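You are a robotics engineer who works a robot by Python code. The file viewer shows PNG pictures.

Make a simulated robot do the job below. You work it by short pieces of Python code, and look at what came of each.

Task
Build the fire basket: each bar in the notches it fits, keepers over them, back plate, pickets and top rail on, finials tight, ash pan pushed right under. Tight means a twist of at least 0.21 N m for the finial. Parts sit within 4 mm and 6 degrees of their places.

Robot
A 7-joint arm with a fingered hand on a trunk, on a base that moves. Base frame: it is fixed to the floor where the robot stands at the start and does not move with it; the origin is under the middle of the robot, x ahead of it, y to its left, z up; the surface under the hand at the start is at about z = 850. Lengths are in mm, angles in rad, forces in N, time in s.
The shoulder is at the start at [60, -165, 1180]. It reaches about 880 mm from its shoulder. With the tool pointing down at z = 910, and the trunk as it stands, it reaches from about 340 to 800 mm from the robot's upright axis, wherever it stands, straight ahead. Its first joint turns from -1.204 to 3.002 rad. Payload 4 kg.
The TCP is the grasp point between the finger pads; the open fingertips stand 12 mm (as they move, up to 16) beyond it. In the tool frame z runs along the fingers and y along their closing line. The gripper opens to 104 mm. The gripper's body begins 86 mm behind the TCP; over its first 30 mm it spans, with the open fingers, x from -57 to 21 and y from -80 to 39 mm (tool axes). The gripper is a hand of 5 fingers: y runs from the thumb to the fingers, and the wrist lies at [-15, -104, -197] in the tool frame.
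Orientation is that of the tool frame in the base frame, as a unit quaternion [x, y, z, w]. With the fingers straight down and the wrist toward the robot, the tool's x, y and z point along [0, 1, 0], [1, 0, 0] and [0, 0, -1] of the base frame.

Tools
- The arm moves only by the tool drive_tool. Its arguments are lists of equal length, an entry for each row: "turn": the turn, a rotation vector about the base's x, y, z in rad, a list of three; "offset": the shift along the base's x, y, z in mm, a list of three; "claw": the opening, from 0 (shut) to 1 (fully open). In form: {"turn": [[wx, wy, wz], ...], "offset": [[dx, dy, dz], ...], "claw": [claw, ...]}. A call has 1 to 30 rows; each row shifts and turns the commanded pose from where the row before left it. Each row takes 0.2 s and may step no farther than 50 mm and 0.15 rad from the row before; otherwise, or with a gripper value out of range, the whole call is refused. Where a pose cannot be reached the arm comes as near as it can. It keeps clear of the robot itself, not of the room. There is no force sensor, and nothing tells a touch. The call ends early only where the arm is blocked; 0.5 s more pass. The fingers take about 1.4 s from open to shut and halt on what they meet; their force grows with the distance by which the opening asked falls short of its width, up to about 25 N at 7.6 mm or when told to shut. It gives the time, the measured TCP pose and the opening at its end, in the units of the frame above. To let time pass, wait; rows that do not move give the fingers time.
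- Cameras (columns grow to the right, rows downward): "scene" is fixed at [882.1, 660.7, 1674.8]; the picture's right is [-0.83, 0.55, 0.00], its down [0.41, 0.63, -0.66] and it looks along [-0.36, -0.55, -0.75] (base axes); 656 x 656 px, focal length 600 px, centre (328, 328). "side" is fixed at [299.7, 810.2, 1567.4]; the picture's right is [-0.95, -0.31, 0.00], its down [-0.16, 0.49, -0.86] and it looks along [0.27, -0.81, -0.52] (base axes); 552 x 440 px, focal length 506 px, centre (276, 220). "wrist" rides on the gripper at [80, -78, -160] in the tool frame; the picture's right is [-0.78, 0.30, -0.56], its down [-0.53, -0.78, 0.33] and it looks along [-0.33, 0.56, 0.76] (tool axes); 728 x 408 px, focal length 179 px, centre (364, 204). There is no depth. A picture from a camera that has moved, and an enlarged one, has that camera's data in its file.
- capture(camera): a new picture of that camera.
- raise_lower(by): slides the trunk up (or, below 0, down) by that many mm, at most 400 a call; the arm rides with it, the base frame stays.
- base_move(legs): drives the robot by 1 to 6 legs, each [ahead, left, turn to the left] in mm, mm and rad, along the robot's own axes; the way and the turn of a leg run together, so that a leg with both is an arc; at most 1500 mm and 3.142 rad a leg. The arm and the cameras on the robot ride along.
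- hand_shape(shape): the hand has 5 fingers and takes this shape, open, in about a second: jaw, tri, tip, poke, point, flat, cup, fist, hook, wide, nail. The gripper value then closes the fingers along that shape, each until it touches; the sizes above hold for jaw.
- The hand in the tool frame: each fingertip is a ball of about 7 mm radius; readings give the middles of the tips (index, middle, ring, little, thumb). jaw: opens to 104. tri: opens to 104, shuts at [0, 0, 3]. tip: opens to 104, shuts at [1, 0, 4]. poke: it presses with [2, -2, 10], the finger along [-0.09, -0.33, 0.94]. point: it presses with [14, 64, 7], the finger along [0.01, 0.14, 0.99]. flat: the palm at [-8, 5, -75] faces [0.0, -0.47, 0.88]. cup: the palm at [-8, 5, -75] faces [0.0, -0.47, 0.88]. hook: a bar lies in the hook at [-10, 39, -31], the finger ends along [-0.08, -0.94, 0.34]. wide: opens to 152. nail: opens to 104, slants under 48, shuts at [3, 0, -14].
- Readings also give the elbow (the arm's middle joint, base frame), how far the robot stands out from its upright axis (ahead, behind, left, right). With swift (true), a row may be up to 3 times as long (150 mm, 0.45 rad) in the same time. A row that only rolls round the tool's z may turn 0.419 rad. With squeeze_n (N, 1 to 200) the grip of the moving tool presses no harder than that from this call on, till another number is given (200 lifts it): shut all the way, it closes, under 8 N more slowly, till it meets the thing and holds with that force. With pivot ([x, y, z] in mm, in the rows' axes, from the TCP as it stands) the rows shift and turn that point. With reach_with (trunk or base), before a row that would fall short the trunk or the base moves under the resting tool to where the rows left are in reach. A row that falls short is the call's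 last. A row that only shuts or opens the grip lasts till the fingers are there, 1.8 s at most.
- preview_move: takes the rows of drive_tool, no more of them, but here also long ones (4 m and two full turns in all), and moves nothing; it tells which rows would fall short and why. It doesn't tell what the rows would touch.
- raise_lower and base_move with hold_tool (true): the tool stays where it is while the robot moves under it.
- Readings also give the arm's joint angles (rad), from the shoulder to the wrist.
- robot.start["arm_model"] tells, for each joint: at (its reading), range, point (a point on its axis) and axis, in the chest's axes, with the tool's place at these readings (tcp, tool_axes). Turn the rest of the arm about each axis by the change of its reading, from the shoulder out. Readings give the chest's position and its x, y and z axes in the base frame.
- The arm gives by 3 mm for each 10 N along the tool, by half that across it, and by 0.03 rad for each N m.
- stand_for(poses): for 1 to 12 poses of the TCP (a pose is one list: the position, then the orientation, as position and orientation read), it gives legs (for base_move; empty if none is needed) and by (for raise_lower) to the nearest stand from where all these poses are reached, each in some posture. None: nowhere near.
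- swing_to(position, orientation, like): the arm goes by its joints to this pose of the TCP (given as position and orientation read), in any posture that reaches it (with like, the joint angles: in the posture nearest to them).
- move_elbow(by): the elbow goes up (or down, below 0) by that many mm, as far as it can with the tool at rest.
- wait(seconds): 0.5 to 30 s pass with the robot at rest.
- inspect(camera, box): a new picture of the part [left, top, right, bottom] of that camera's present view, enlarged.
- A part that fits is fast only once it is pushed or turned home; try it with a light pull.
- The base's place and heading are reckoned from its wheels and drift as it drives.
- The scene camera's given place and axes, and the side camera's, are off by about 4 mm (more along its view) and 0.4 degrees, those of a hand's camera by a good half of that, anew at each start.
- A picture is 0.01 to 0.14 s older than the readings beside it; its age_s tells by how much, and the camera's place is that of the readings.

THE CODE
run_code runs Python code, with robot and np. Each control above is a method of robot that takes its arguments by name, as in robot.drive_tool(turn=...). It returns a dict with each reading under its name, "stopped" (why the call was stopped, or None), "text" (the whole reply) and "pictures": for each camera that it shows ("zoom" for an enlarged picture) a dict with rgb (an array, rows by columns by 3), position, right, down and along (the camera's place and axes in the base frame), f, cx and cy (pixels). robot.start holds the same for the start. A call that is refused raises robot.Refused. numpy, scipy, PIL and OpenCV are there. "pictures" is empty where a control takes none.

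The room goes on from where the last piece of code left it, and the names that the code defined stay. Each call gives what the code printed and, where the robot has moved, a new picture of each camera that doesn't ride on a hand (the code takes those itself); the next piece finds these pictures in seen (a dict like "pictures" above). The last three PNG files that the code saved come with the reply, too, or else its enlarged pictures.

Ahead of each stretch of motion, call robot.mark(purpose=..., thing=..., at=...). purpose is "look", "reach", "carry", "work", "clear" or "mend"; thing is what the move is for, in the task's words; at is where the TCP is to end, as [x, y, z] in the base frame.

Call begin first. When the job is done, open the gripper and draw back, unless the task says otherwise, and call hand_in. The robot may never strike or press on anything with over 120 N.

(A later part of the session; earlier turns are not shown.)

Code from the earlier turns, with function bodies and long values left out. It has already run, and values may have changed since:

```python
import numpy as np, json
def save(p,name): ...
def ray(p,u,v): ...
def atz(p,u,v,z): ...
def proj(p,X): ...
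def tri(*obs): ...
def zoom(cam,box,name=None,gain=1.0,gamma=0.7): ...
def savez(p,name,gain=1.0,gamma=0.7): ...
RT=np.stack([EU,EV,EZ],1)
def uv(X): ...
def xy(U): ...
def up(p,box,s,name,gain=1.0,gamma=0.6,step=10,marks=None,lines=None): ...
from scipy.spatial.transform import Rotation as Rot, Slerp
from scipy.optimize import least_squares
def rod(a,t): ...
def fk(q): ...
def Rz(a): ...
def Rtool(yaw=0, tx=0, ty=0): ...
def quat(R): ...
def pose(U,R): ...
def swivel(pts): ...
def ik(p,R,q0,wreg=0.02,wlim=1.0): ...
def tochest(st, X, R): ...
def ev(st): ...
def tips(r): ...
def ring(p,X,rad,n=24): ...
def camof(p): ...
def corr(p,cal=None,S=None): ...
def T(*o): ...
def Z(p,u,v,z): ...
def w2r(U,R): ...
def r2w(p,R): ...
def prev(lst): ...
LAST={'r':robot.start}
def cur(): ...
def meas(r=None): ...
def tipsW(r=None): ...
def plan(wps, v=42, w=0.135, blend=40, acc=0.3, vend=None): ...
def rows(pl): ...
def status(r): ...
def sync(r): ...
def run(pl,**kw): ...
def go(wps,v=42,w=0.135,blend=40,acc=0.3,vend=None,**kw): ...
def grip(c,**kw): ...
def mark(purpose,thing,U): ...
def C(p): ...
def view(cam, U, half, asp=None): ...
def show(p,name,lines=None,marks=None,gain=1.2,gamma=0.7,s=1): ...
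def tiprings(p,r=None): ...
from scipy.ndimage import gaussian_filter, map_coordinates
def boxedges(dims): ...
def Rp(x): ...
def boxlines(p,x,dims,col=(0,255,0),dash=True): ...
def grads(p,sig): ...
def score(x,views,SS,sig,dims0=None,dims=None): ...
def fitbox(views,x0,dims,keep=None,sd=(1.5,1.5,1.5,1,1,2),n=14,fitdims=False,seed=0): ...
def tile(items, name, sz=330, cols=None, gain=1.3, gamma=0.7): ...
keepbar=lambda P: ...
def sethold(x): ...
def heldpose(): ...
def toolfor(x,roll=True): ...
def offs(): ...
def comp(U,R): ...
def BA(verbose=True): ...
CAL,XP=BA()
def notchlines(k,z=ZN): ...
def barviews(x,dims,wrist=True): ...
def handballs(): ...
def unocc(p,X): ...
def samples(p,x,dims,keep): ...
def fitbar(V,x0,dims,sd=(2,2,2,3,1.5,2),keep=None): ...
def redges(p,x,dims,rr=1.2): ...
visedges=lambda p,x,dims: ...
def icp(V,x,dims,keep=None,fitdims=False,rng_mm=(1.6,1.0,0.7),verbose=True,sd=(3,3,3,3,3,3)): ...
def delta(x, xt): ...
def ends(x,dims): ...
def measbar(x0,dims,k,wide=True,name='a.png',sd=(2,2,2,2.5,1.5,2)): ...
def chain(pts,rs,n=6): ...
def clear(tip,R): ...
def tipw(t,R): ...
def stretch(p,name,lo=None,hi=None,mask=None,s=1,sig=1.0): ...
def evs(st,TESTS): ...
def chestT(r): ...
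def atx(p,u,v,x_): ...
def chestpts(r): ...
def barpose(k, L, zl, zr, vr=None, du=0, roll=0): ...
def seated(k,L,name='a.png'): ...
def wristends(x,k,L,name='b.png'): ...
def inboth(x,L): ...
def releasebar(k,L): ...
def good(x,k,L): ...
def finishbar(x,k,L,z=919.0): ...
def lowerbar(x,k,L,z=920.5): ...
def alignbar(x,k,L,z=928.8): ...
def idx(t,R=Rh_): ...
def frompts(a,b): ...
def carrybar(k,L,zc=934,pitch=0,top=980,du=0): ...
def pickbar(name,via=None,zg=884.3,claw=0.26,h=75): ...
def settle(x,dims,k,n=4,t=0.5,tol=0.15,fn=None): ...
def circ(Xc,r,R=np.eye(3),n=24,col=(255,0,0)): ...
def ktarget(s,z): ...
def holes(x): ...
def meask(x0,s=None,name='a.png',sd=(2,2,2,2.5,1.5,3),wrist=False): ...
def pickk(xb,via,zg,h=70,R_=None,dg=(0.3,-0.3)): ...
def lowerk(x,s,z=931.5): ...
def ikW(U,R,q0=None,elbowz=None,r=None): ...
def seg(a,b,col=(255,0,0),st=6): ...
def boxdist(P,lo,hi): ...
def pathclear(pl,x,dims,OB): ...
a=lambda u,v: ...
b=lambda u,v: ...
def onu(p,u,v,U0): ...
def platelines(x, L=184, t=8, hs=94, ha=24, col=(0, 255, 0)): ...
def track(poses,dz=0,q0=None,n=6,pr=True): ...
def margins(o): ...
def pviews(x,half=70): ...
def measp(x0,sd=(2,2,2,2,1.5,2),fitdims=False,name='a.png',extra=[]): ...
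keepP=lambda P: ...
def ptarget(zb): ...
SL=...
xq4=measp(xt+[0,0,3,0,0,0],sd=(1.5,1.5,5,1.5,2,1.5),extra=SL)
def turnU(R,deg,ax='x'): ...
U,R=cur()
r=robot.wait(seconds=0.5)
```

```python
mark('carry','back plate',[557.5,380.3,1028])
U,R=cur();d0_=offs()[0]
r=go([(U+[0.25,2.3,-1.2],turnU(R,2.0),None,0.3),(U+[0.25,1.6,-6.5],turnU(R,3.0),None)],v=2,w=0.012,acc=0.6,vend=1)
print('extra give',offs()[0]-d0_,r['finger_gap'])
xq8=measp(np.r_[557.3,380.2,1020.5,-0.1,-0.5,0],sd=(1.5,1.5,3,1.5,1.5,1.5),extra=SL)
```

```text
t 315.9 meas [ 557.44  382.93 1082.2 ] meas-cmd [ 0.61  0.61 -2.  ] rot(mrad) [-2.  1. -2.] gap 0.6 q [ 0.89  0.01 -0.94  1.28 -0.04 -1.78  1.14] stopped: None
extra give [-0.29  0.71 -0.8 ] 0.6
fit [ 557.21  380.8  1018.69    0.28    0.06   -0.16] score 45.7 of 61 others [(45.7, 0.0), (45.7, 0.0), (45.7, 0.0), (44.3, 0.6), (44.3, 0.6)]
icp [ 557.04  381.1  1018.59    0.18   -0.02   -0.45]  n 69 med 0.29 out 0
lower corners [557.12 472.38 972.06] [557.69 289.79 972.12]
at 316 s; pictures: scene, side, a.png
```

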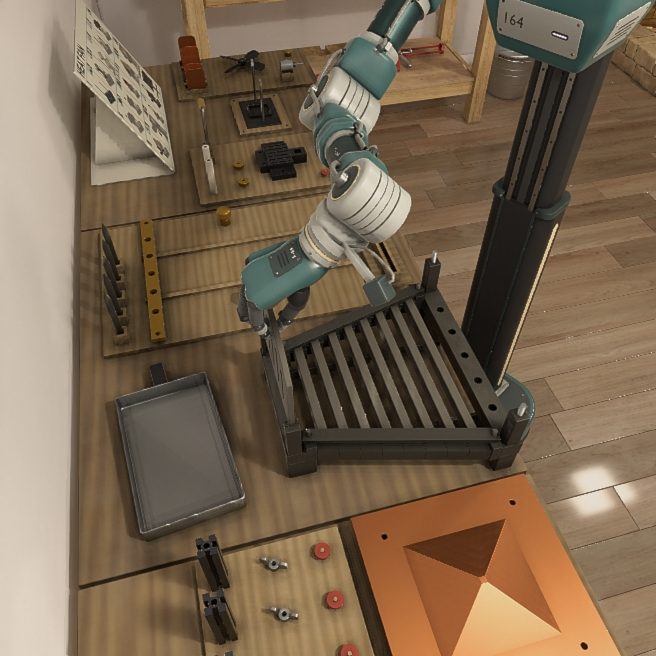

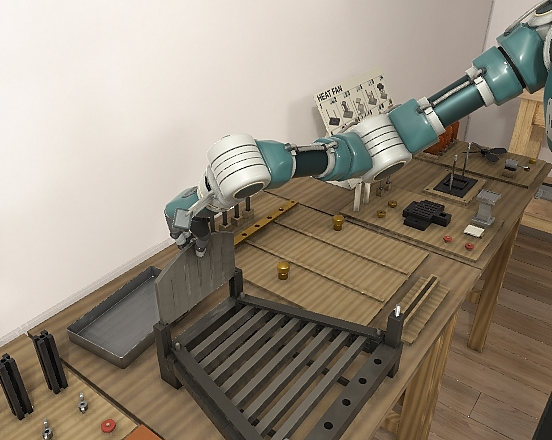

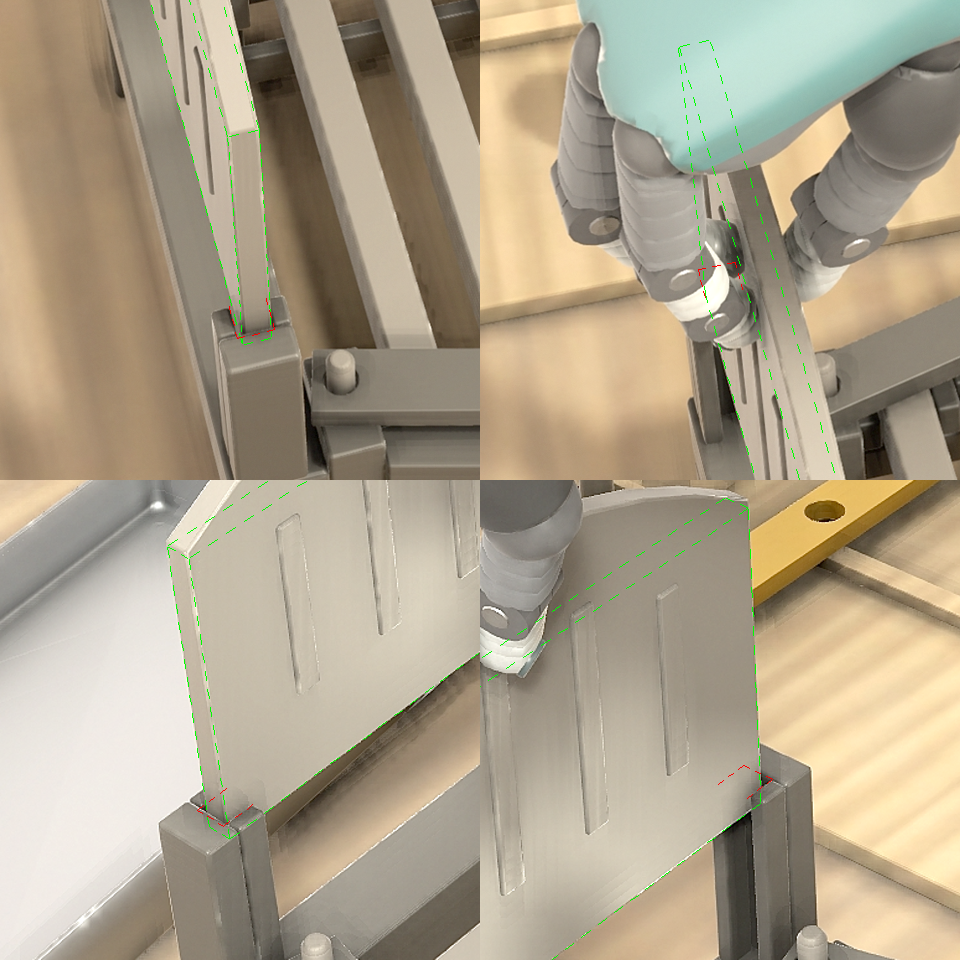

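```python
U,R=cur();d0_=offs()[0];R2=turnU(R,-0.6,'z')
r=go([(U+[0.6,-0.8,-8],R2,None,3),(U+[0.6,-0.8,-52.5],R2,None)],v=14,acc=0.25,vend=0.35)
print('extra give',offs()[0]-d0_,r['finger_gap'])
xq9=measp(np.r_[557.4,380.3,966.6,-0.1,0,0],sd=(1,1.5,3,0.7,1.5,1))
```

```text
t 318.4 meas [ 558.45  381.8  1030.2 ] meas-cmd [ 1.02  0.28 -1.5 ] rot(mrad) [-5.  2. -1.] gap 0.8 q [ 0.83  0.   -0.95  1.18 -0.08 -1.67  1.19] stopped: None
extra give [ 0.41 -0.34  0.5 ] 0.8
fit [557.54 380.79 966.46  -0.06   0.45  -0.21] score 35.6 of 61 others [(35.6, 0.1), (35.6, 0.1), (35.6, 0.9), (35.5, 0.9), (35.5, 0.2)]
icp [557.56 381.15 966.66  -0.17   0.03  -0.03]  n 47 med 0.15 out 0
lower corners [557.85 472.48 920.2 ] [557.31 289.88 920.11]
at 318 s; pictures: scene, side, a.png
```

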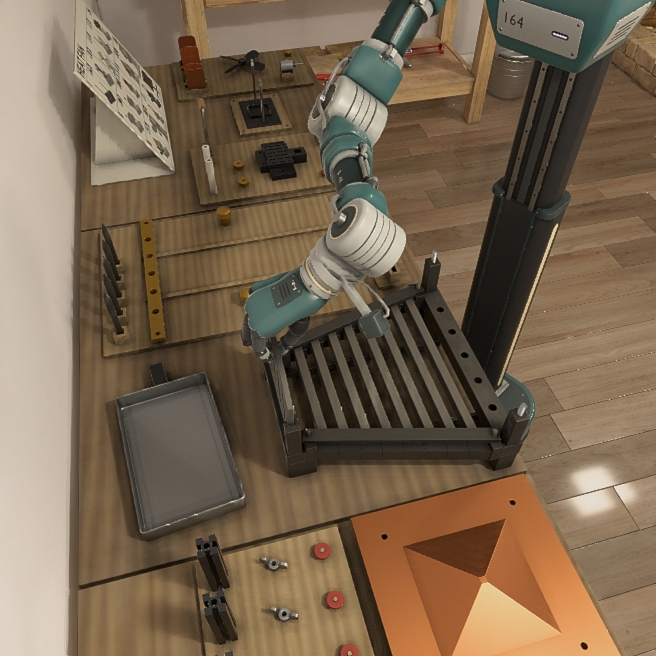

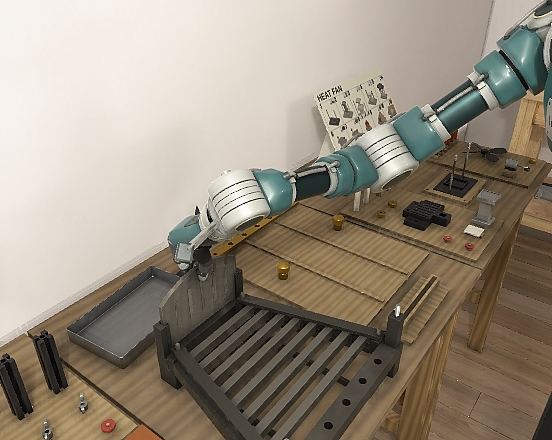

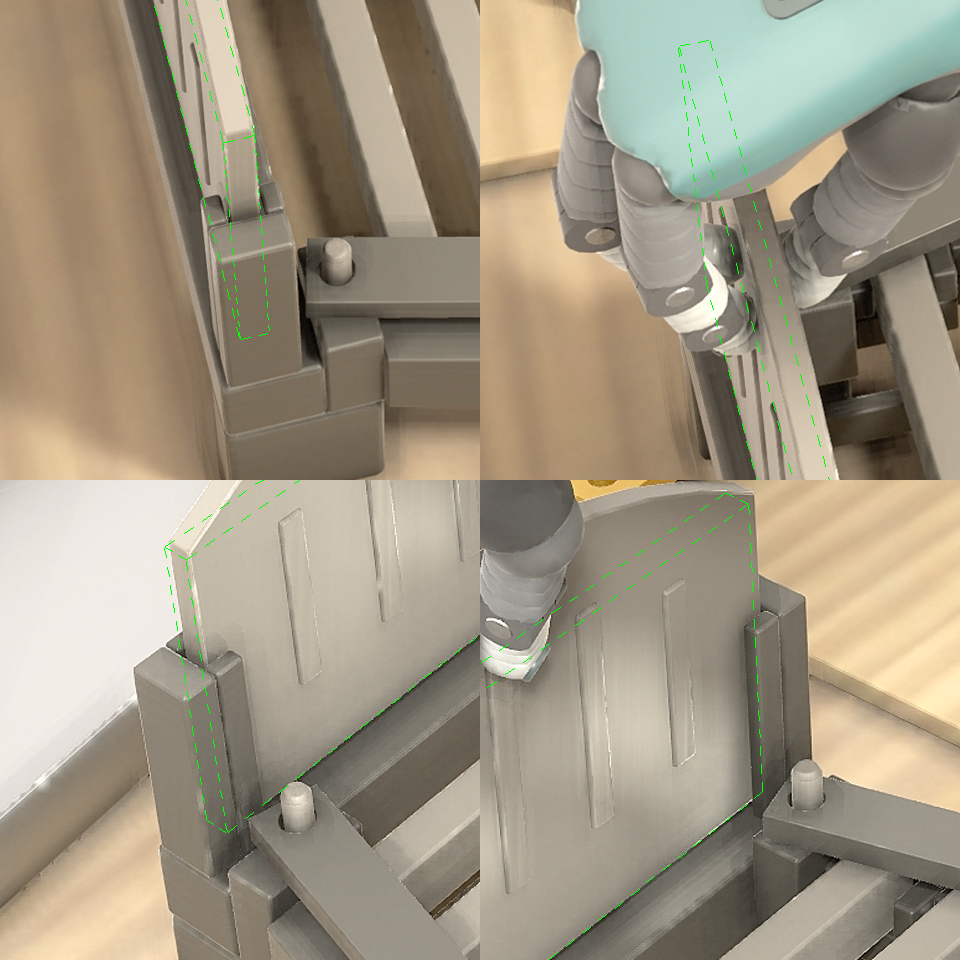

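```python
U,R=cur();d0_=offs()[0]
r=go([(U+[0,0.3,-1.8],None,None)],v=2,acc=1,vend=1);print('extra give',offs()[0]-d0_)
mark('clear','back plate',U+[0,0,45])
r=grip(0.34)
PV=[146.7,100.7,54.8,8.9,-37.1];HV=[276.5,328.5,380.6,432.5,484.5]
def cyllines(p,A,B,r,col=(0,255,0)):
    A=np.array(A,float);B=np.array(B,float);d=(B-A)/np.linalg.norm(B-A);n=np.cross(d,uv(p['position'])-(A+B)/2);n/=np.linalg.norm(n)
    return seg(A+n*r,B+n*r,col,3)+seg(A-n*r,B-n*r,col,3)
Ka=view('scene',[797,55,920],110);Kb=view('side',[797,55,920],140)
for p,n,s in((Ka,'a.png',1.4),(Kb,'b.png',1.7)):
    L=sum([cyllines(p,[797.1,v,878],[797.1,v,958],6.5)+circ(np.array([797.1,v,976.2]),1) for v in PV],[]);show(p,n,L,gain=1.5,s=s)
Ha=[view(c,[253.3,v,920],40) for c in('scene','side') for v in (302,380,458)]
L=sum([circ(np.array([253.3,v,920.1]),7.75) for v in HV],[])
tile([(p,[253.3,v,920],42,L) for p,v in zip(Ha,(302,380,458)*2)],'c.png',sz=400,cols=3,gain=1.8)
```

```text
t 319.1 meas [ 557.06  382.17 1029.  ] meas-cmd [-0.37  0.35 -0.9 ] rot(mrad) [-2.  2. -1.] gap 0.8 q [ 0.83 -0.   -0.95  1.18 -0.08 -1.67  1.19] stopped: None
extra give [-1.39  0.08  0.6 ]
t 321.0 meas [ 557.15  381.89 1029.9 ] meas-cmd [-0.27  0.07  0.  ] rot(mrad) [-5.  2.  1.] gap 34.9 q [ 0.83 -0.   -0.95  1.17 -0.08 -1.66  1.19] stopped: None
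at 321 s; pictures: scene, side, a.png, b.png, c.png
```

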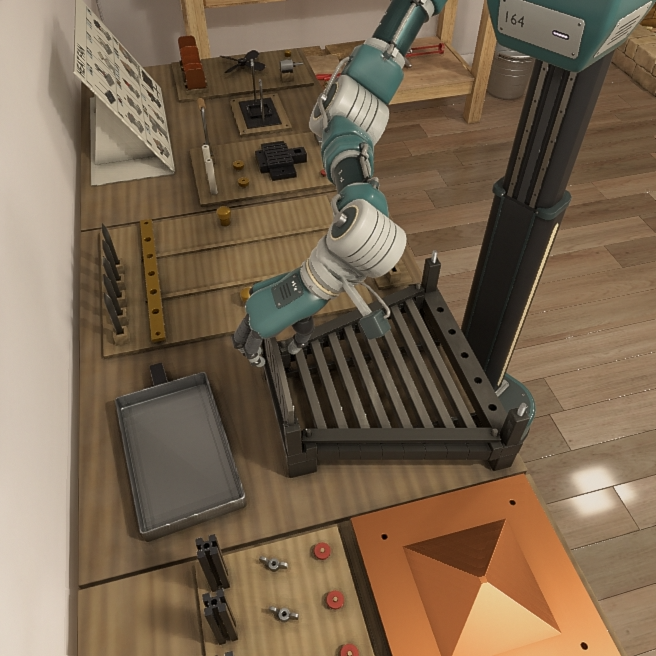

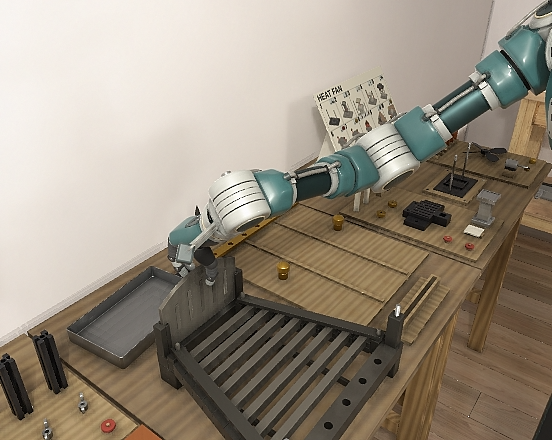

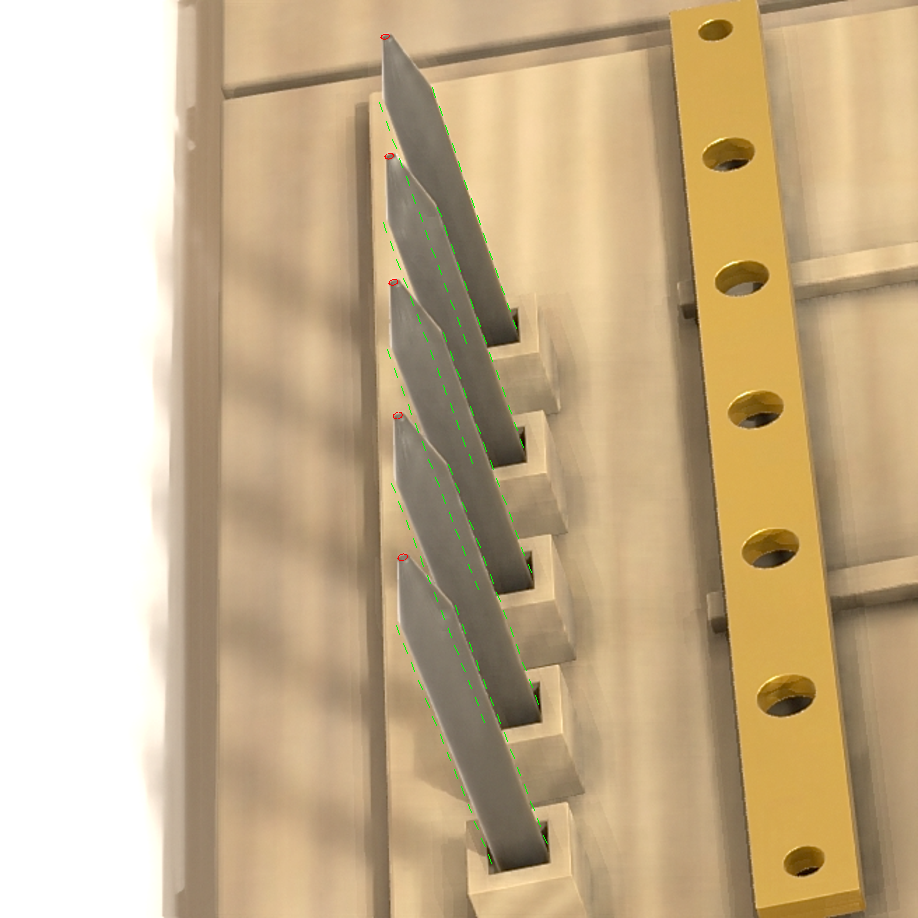

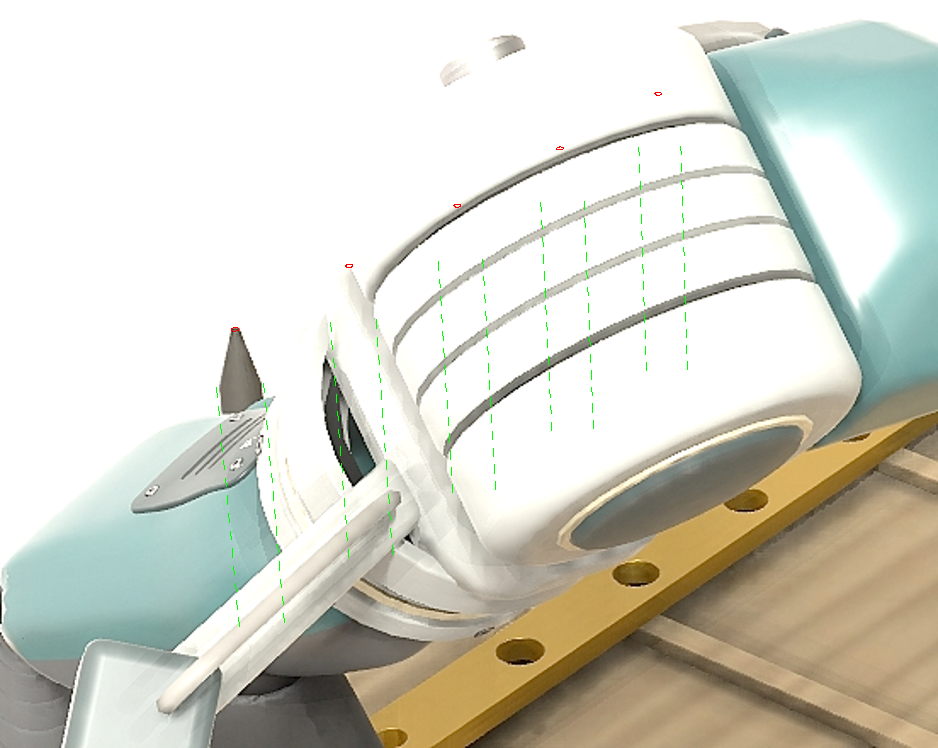

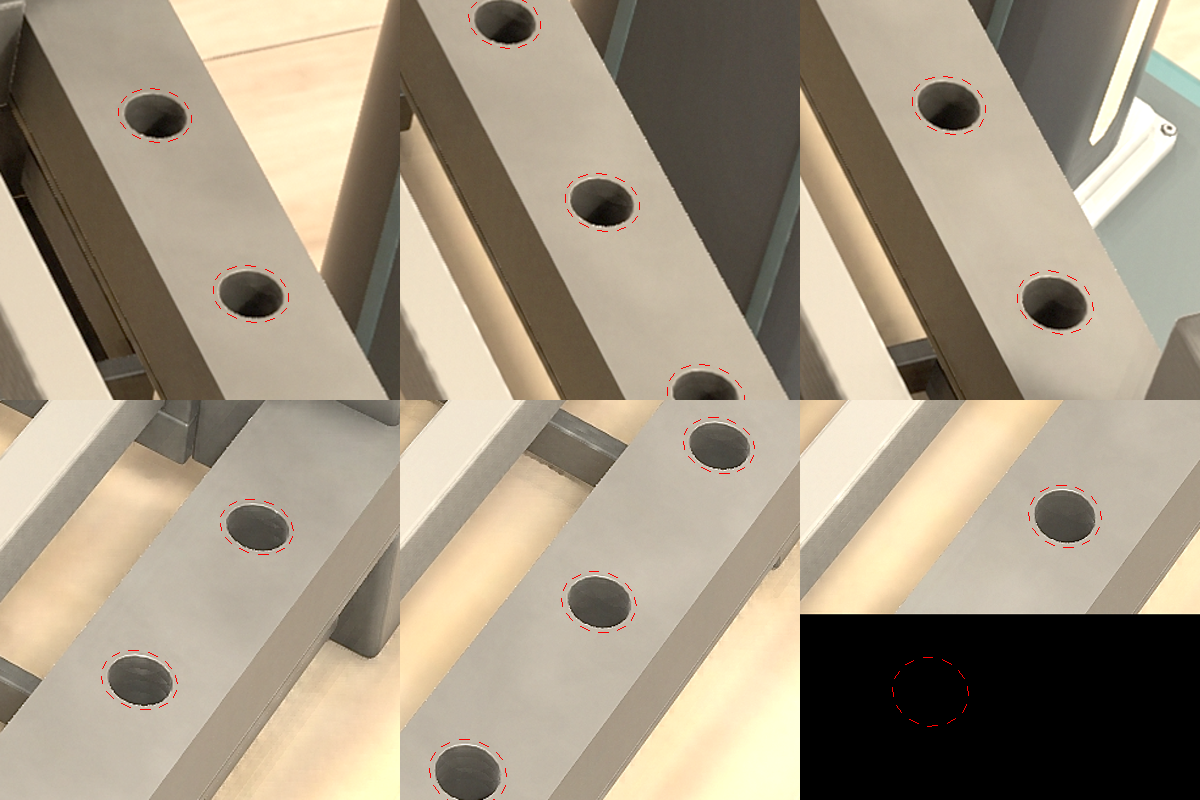

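```python
def edgefind(p,gs,q,n,rpx,tang=None,hl=1.5):
    # strongest edge along n within rpx of pixel q
    o=np.arange(-rpx,rpx+.01,0.25);t=np.array([-n[1],n[0]]);tt=np.linspace(-hl,hl,7)
    Q=q+o[:,None,None]*n+tt[None,:,None]*t;e=0
    for gx,gy in gs: e=e+(map_coordinates(gx,[Q[...,1]-.5,Q[...,0]-.5],order=1)*n[0]+map_coordinates(gy,[Q[...,1]-.5,Q[...,0]-.5],order=1)*n[1]).mean(1)**2
    e=np.sqrt(e);i=e.argmax()
    if i in(0,len(e)-1) or e[i]<0.015: return None
    return q+o[i]*n,e[i]
def inside(p,q,m=8): h,w_=p['rgb'].shape[:2];return m<q[0]<w_-m and m<q[1]<h-m
def scale(p,U): return p['f']/((xy(U)-p['position'])@p['along'])
def fitcirc(V,c,r,fixz=False,rngs=(1.2,0.7),R=np.eye(3),verbose=True,fixr=False):
    c=np.array(c,float);G=[grads(p,1.0) for p in V];z0=c[2];r0=r
    for rm in rngs:
        M=[]
        for p,gs in zip(V,G):
            for t in np.linspace(0,2*np.pi,36,endpoint=False):
                d=R@[np.cos(t),np.sin(t),0];q=proj(p,xy(c+r*d));tq=proj(p,xy(c+r*(R@[np.cos(t+.01),np.sin(t+.01),0])))-q;tq/=np.linalg.norm(tq);n=np.array([-tq[1],tq[0]])
                if not inside(p,q): continue
                s=scale(p,c);e=edgefind(p,gs,q,n,rm*s+.5)
                if e: M.append((p,d,e[0],n,s,min(1,e[1]/0.08)))
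        f=lambda y:np.r_[[(proj(p,xy(y[:3]+y[3]*d))-q)@n/s*w/0.2 for p,d,q,n,s,w in M],(y[2]-z0)*(100 if fixz else 0.1),(y[3]-r0)*(100 if fixr else 0.1)]
        s_=least_squares(f,np.r_[c,r],loss='cauchy');c=s_.x[:3];r=s_.x[3]
    if verbose: print('circle',c,'r %.2f'%r,'n',len(M),'med %.2f'%np.median(np.abs(s_.fun[:len(M)])))
    return c,r
def fitcyl(V,A,B,r,spans=None,rngs=(3.0,1.2,0.6),fixr=True,sd=3.,verbose=True):
    # A, B: points of the axis, their heights stay; spans: for each view the part of A..B that is seen
    A=np.array(A,float);B=np.array(B,float);G=[grads(p,1.0) for p in V];y0=np.r_[A[:2],B[:2],r];y=y0.copy()
    def sil(p,y,t,sg):
        a=np.r_[y[:2],A[2]];b=np.r_[y[2:4],B[2]];P=a+t*(b-a);n=np.cross(b-a,uv(p['position'])-P);return P+sg*y[4]*n/np.linalg.norm(n)
    for rm in rngs:
        M=[]
        for vi,(p,gs) in enumerate(zip(V,G)):
            t0_,t1_=(0,1) if spans is None else spans[vi]
            for t in np.linspace(t0_,t1_,14):
                for sg in(-1,1):
                    P=sil(p,y,t,sg);q=proj(p,xy(P));tq=proj(p,xy(sil(p,y,t+.01,sg)))-q;tq/=np.linalg.norm(tq);n=np.array([-tq[1],tq[0]])
                    if not inside(p,q): continue
                    s=scale(p,P);e=edgefind(p,gs,q,n,rm*s+.5,hl=4)
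                    if e: M.append((p,t,sg,e[0],n,s,min(1,e[1]/0.08)))
        f=lambda y:np.r_[[(proj(p,xy(sil(p,y,t,sg)))-q)@n/s*w/0.2 for p,t,sg,q,n,s,w in M],(y[:4]-y0[:4])/sd,(y[4]-r)*(100 if fixr else .3)]
        s_=least_squares(f,y,loss='cauchy');y=s_.x
    a=np.r_[y[:2],A[2]];b=np.r_[y[2:4],B[2]]
    if verbose: print('cyl',a,b,'r %.2f'%y[4],'n',len(M),'med %.2f'%np.median(np.abs(s_.fun[:len(M)])),'out',int((np.abs(s_.fun[:len(M)])>2).sum()))
    return a,b
HC=[]
for v in HV:
    V=[view('scene',[253.3,v,920],30),view('side',[253.3,v,920],30)]
    c,r_=fitcirc(V,[253.3,v,920.1],6.7,fixz=(v>450));HC.append(c)
V=[view('scene',[797.1,146.7,920],50)]
fitcyl(V,[797.1,146.7,885],[797.1,146.7,955],6,fixr=False,rngs=(1.2,.7),sd=1)
for nm in('SR','SL'):
    print(nm,uv(XP[nm]) if nm in XP else None)
print(list(XP))
```

```text
circle [253.1  276.48 919.86] r 6.47 n 72 med 0.29
circle [253.19 328.45 919.83] r 6.47 n 72 med 0.22
circle [253.26 380.44 919.84] r 6.48 n 72 med 0.21
circle [253.35 432.54 919.91] r 6.47 n 72 med 0.24
circle [253.58 484.64 920.1 ] r 6.47 n 36 med 0.16
cyl [796.96 146.58 885.  ] [796.52 146.7  955.  ] r 5.62 n 28 med 0.78 out 0
SR [ 253.38  221.57 1006.11]
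SL [ 253.84  539.51 1006.19]
['BR', 'BL', 'FR', 'FL', 'SR', 'SL', 'h1', 'h2', 'h3', 'h4', 'h5', 'k2f', 'k2b', 'k1n', 'k1f', 'rn', 'rf', 'c4', 'c1', 'roof', 'red', 'r0', 'r1', 'r2', 'r3', 'r4', 'p0', 'p1', 'p2', 'p3', 'p4', 'b1_0', 'b1_1', 'b1_2', 'b1_3', 'b2_0', 'b2_1', 'b2_2', 'b2_3', 'b3_0', 'b3_1', 'b3_2', 'b3_3', 'b4_0', 'b4_1', 'b4_2', 'b4_3', 'b5_0', 'b5_1', 'b5_2', 'b5_3', 'b6_0', 'b6_1', 'b6_2', 'b6_3', 'b7_0', 'b7_1', 'b7_2', 'b7_3', 'l7r', 'l87', 'l76', 'lb1', 'lb2', 'lb3', 'r87', 'r8f', 'rb2']
at 321 s; pictures: 944_zoom.png, 945_zoom.png, 946_zoom.png
```

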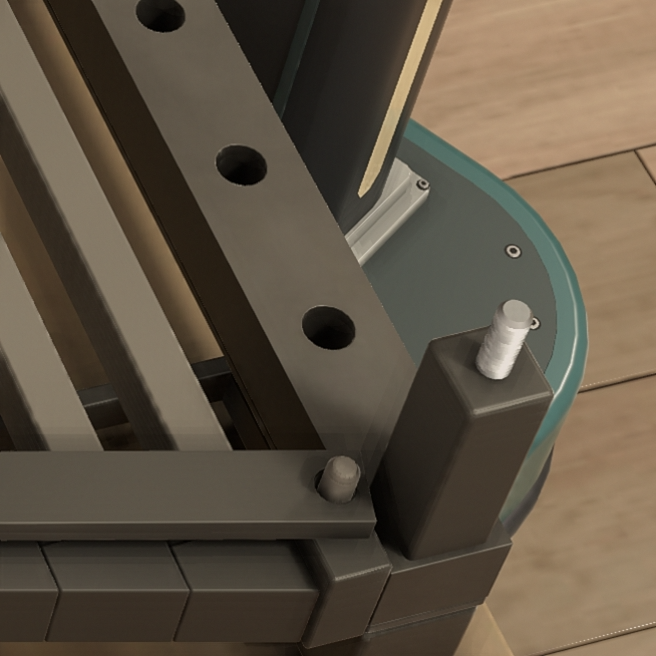

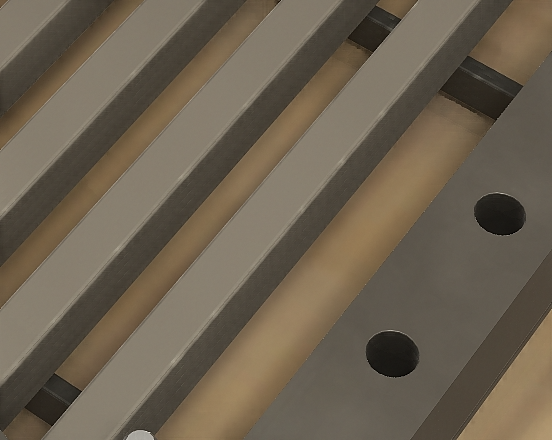

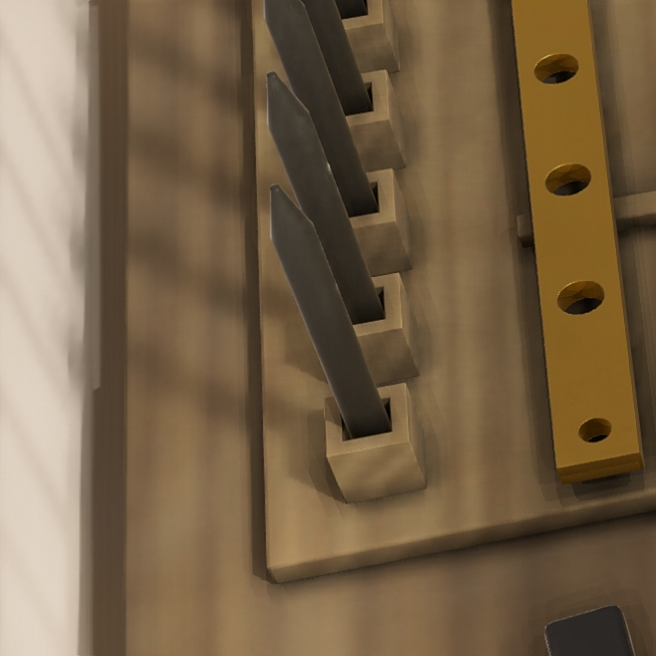

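```python
HC[4]=np.array([253.45,484.58,919.9])
U,R=cur();Rq=Rtool(28,0,0)
def pkgrasp(i,R): 
    y=(RT.T@R)[:,1];return np.array([797.0,PV[i],951.])-1.5*y-[1.2,1.0,0]
g=pkgrasp(4,Rq)
wps=[(U+[0,-15,36],None,None,20),([680,180,1050],Rtool(14,0,-4),None,80),(g+[0,0,60],Rq,0.30,35),(g,Rq,0.30)]
pl=plan(wps,vend=0.4)
o=track([cur()]+[(U,R) for U,R,c in pl],n=1,pr=False);print(margins(o),len(pl),o[-1][0])
mark('reach','picket',g)
r=run(pl);print(tipsW()[[0,1,4]])
pw=view('wrist',[797,-37,945],50);show(pw,'b.png',tiprings(pw)+cyllines(pw,[797,-37.1,880],[797,-37.1,958],5.8),gain=1.3)
ps=view('side',[797,-37,945],50);show(ps,'c.png',tiprings(ps),gain=1.3,s=1.5)
xq10=measp(np.r_[557.4,380,966.5,-0.1,0,0],sd=(1,1.5,2,0.7,1,1))
```

```text
(array([1.76, 0.4 , 1.62, 0.8 , 1.77, 0.27, 1.81]), np.float64(0.0)) 20 [ 0.64  0.78 -0.5   0.84  1.09 -0.74 -0.27]
t 325.7 meas [795.87 -39.04 949.8 ] meas-cmd [ 1.39 -0.23 -1.2 ] rot(mrad) [-3. -3.  4.] gap 30.8 q [ 0.64  0.8  -0.55  0.86  1.1  -0.73 -0.24] stopped: None
[[812.04 -20.51 945.39]
 [820.59 -36.46 946.27]
 [774.24 -50.54 945.97]]
fit [557.39 380.57 963.3    0.19   0.29  -0.  ] score 40.5 of 69 others [(40.4, 0.1), (39.3, 0.6), (39.3, 0.6), (39.3, 0.6), (39.3, 0.6)]
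icp [557.51 380.75 963.01   0.09   0.18  -0.12]  n 59 med 0.16 out 2
lower corners [557.46 472.2  916.8 ] [557.74 289.6  916.22]
at 326 s; pictures: scene, side, b.png, c.png, a.png
```

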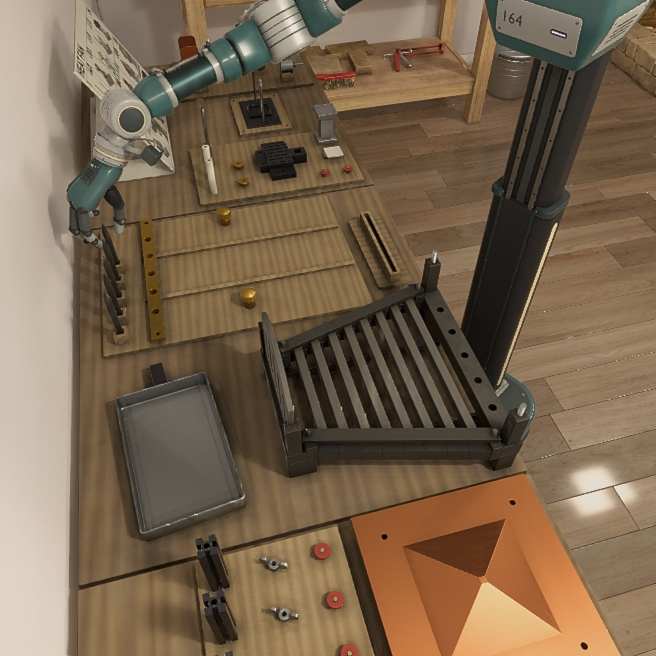

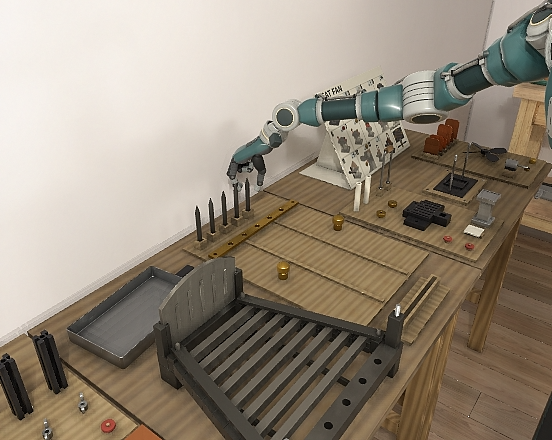

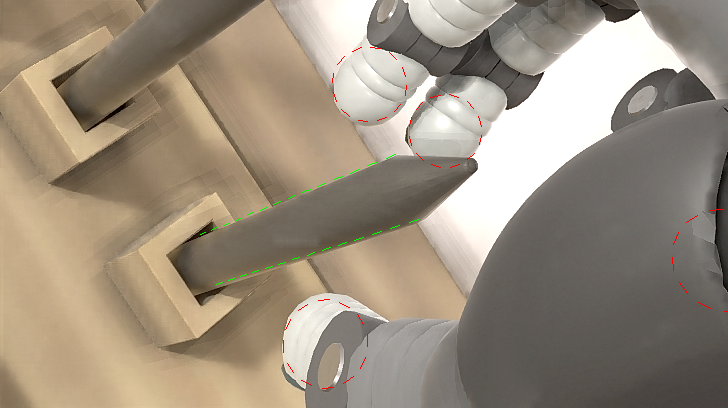

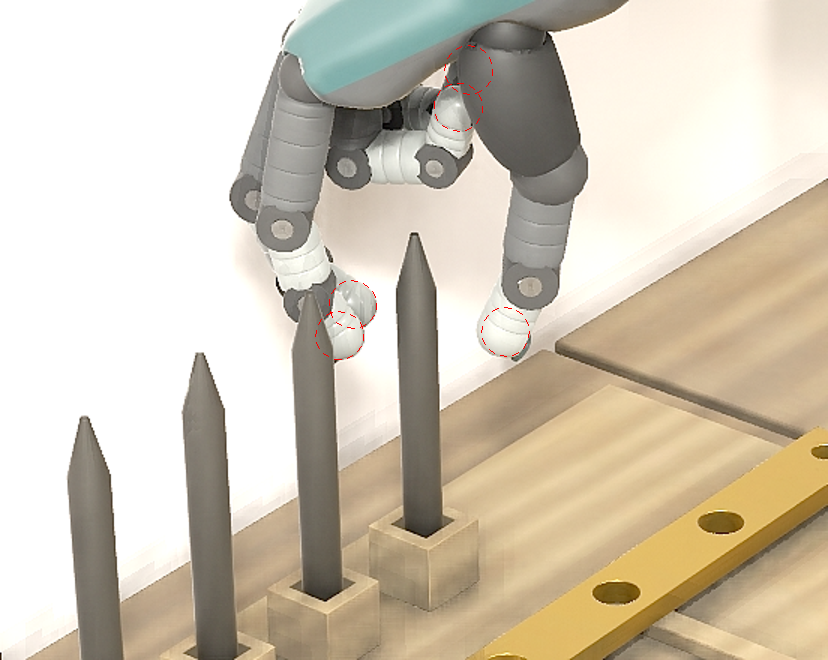

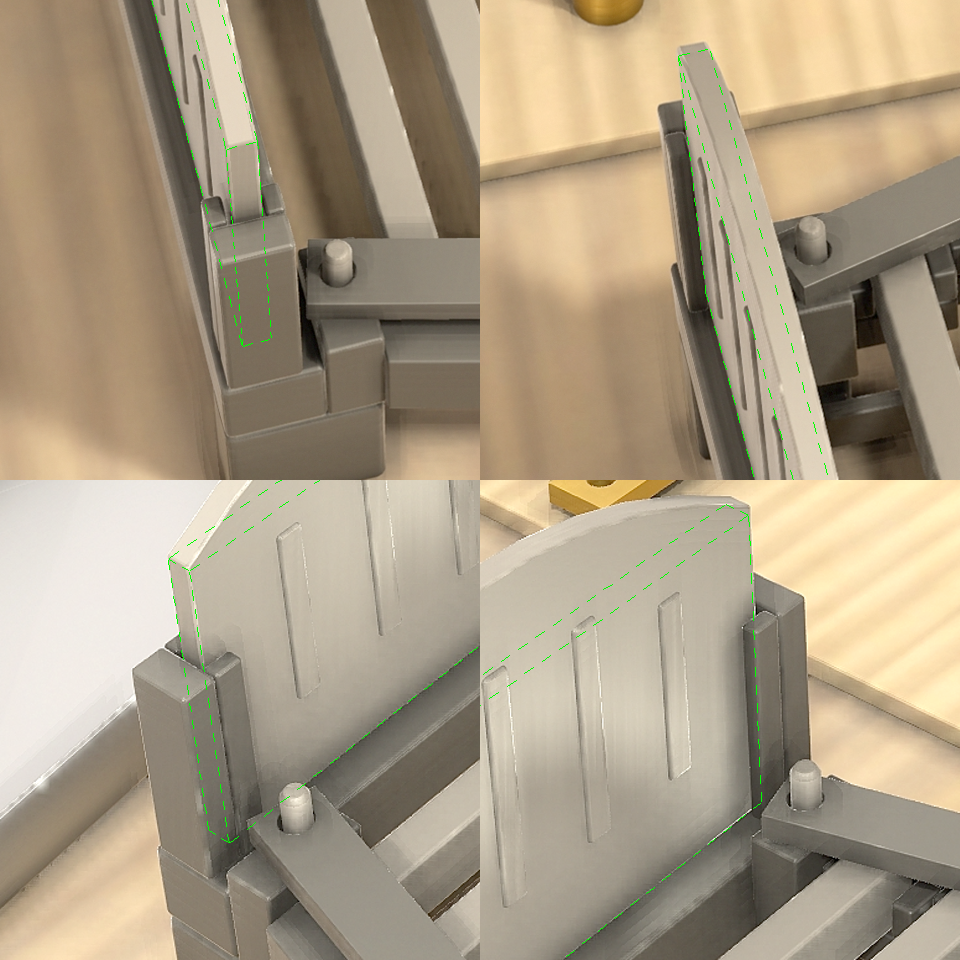

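```python
U,R=cur()
r=go([(U+[0,0.9,0],None,0.14)],v=0.5,acc=1,vend=1)
r=grip(0.005,squeeze_n=200)
r=robot.wait(seconds=0.6);LAST['r']=r;print(r['finger_gap'],r['fingertips'])
mark('carry','picket',[252,484,995])
U,R=cur()
r=go([(U+[0,0,34],None,None)],v=14,acc=0.4,vend=1);print(r['fingertips'])
Um,Rm_=meas()
V=[view('scene',[797,-37,945],60),view('side',[797,-37,945],70),view('wrist',[797,-37,940],60)]
A,B=fitcyl(V[1:],[797,-37.1,897],[797,-37.1,965],5.8,fixr=False)
tile([(p,[797,-37,945],58,cyllines(p,A,B,5.8)) for p in V],'a.png',sz=440,cols=3,gain=1.5)
show(V[2],'b.png',cyllines(V[2],A,B,5.8),gain=1.5,s=1.4)
```

```text
t 327.4 meas [795.55 -36.82 950.1 ] meas-cmd [ 1.07  1.08 -0.9 ] rot(mrad) [-2. -6.  4.] gap 12.0 q [ 0.64  0.79 -0.55  0.86  1.1  -0.73 -0.24] stopped: None
t 328.3 meas [795.74 -38.03 950.4 ] meas-cmd [ 1.26 -0.12 -0.6 ] rot(mrad) [-2. -6.  6.] gap 9.1 q [ 0.64  0.79 -0.55  0.87  1.09 -0.72 -0.23] stopped: None
6.4 [[8.3, 3.9, 2.5], [-9.9, 12.8, 3.3], [-25.6, -4.4, -64.7], [-37.5, -6.0, -70.9], [0.6, -4.6, 1.9]]
t 330.4 meas [794.98 -37.02 982.7 ] meas-cmd [ 0.5   0.89 -2.3 ] rot(mrad) [-3. -3.  4.] gap 5.2 q [ 0.64  0.85 -0.54  0.97  1.07 -0.79 -0.16] stopped: None
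[[7.8, 6.1, 3.2], [-11.4, 2.0, -0.4], [-25.6, -4.4, -64.7], [-37.5, -6.0, -70.9], [-0.2, 2.7, -2.1]]
cyl [804.23 -39.2  897.  ] [802.34 -43.25 965.  ] r 7.54 n 31 med 0.38 out 4
at 330 s; pictures: scene, side, a.png, b.png
```

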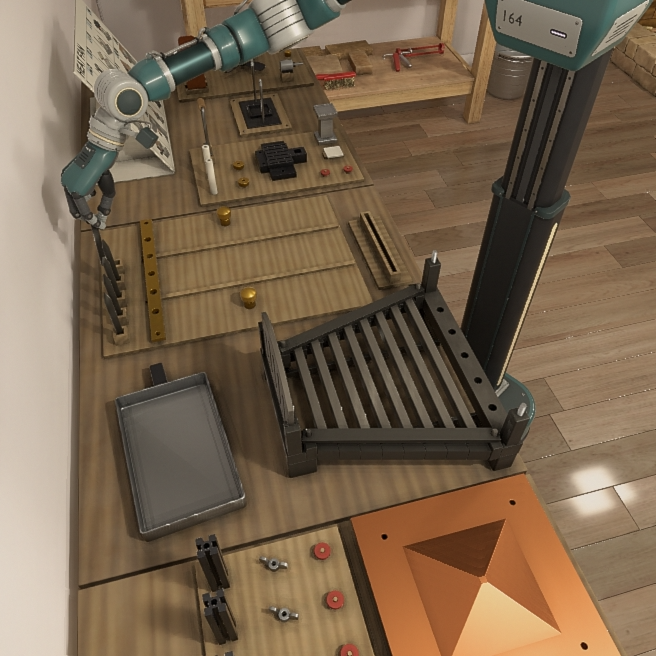

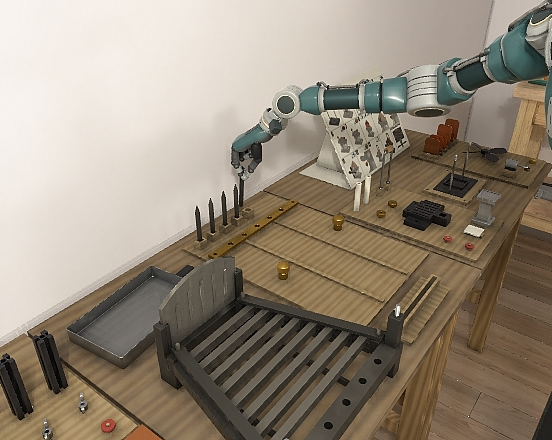

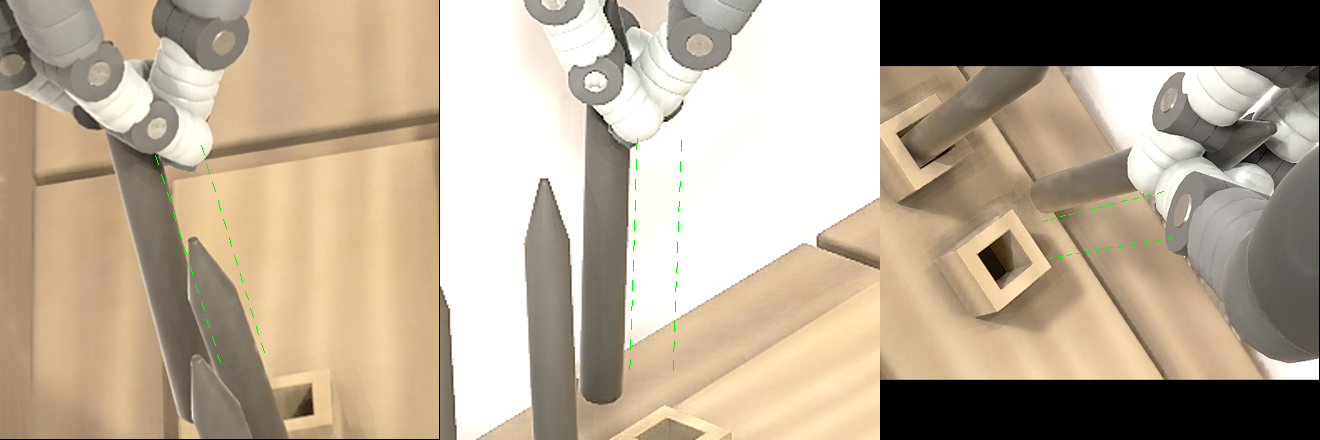

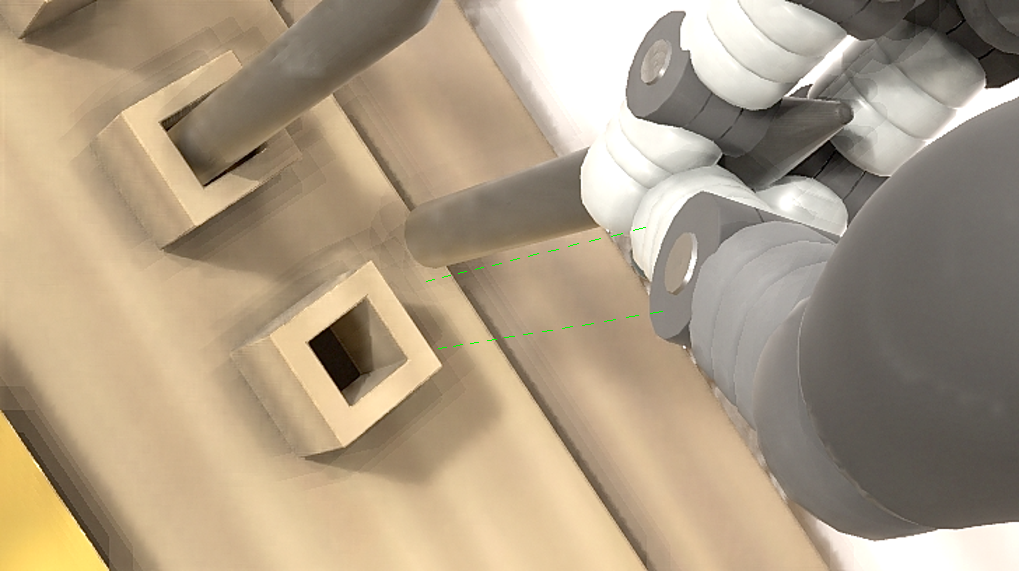

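```python
def coarsecyl(V,A,B,r,span=8,spans=None,step=1.0):
    A=np.array(A,float);B=np.array(B,float);G=[grads(p,2.0) for p in V];rng=np.random.default_rng(0)
    def sc(Y):
        tot=np.zeros(len(Y))
        for vi,(p,gs) in enumerate(zip(V,G)):
            t0_,t1_=(0,1) if spans is None else spans[vi];t=np.linspace(t0_,t1_,10)[None,:,None]
            a=np.c_[Y[:,:2],np.full(len(Y),A[2])][:,None];b=np.c_[Y[:,2:],np.full(len(Y),B[2])][:,None];P=a+t*(b-a)
            n=np.cross(b-a,uv(p['position'])-P);n/=np.linalg.norm(n,axis=-1,keepdims=True)
            q1=proj(p,xy(P+r*n));q2=proj(p,xy(P-r*n));m=q1-q2;m/=np.linalg.norm(m,axis=-1,keepdims=True)
            for q in(q1,q2):
                e=0
                for gx,gy in gs: e=e+(map_coordinates(gx,[q[...,1]-.5,q[...,0]-.5],order=1)*m[...,0]+map_coordinates(gy,[q[...,1]-.5,q[...,0]-.5],order=1)*m[...,1])**2
                tot+=np.minimum(np.sqrt(e)/0.04,1).mean(1)
        return tot
    y=np.r_[A[:2],B[:2]];Y=y+rng.uniform(-span,span,(20000,2))[:,[0,1,0,1]]+rng.normal(size=(20000,4))*span*0.25
    for it in range(3):
        s=sc(Y);best=Y[np.argsort(s)[::-1][:100]];Y=np.r_[best,np.repeat(best,40,0)+rng.normal(size=(4000,4))*0.8/(it+1)]
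    s=sc(Y);y=Y[s.argmax()];print('coarse %.2f of %d'%(s.max(),2*len(V)))
    return np.r_[y[:2],A[2]],np.r_[y[2:],B[2]]
A,B=coarsecyl(V,[810,-30,900],[808,-31,955],5.8)
A,B=fitcyl(V,A,B,5.8,fixr=False,rngs=(1.2,.6))
r=robot.wait(seconds=1.0);LAST['r']=r;print(r['finger_gap'],r['fingertips'])
V=[view('scene',[808,-31,945],60),view('side',[808,-31,945],70),view('wrist',[808,-31,940],60)]
A2,B2=coarsecyl(V,A,B,5.8,span=4);A2,B2=fitcyl(V,A2,B2,5.8,fixr=False,rngs=(1.2,.6))
tile([(p,[808,-31,945],58,cyllines(p,A2,B2,5.8)) for p in V],'a.png',sz=440,cols=3,gain=1.5)
pz=view('side',[808,-31,975],30);show(pz,'b.png',gain=1.1,s=1.5)
pz=view('wrist',[803,-33,980],30);show(pz,'c.png',gain=1.3,s=1.3)
```

```text
coarse 5.91 of 6
cyl [816.26 -29.04 900.  ] [812.09 -32.64 955.  ] r 5.59 n 56 med 0.61 out 10
1.3 [[9.6, 4.7, 2.7], [-10.2, 2.3, -0.4], [-25.6, -4.4, -64.7], [-37.5, -6.0, -70.9], [0.2, 3.5, -0.7]]
coarse 5.71 of 6
cyl [816.75 -25.97 900.  ] [811.73 -30.1  955.  ] r 5.35 n 66 med 0.37 out 12
at 331 s; pictures: scene, side, a.png, b.png, c.png
```

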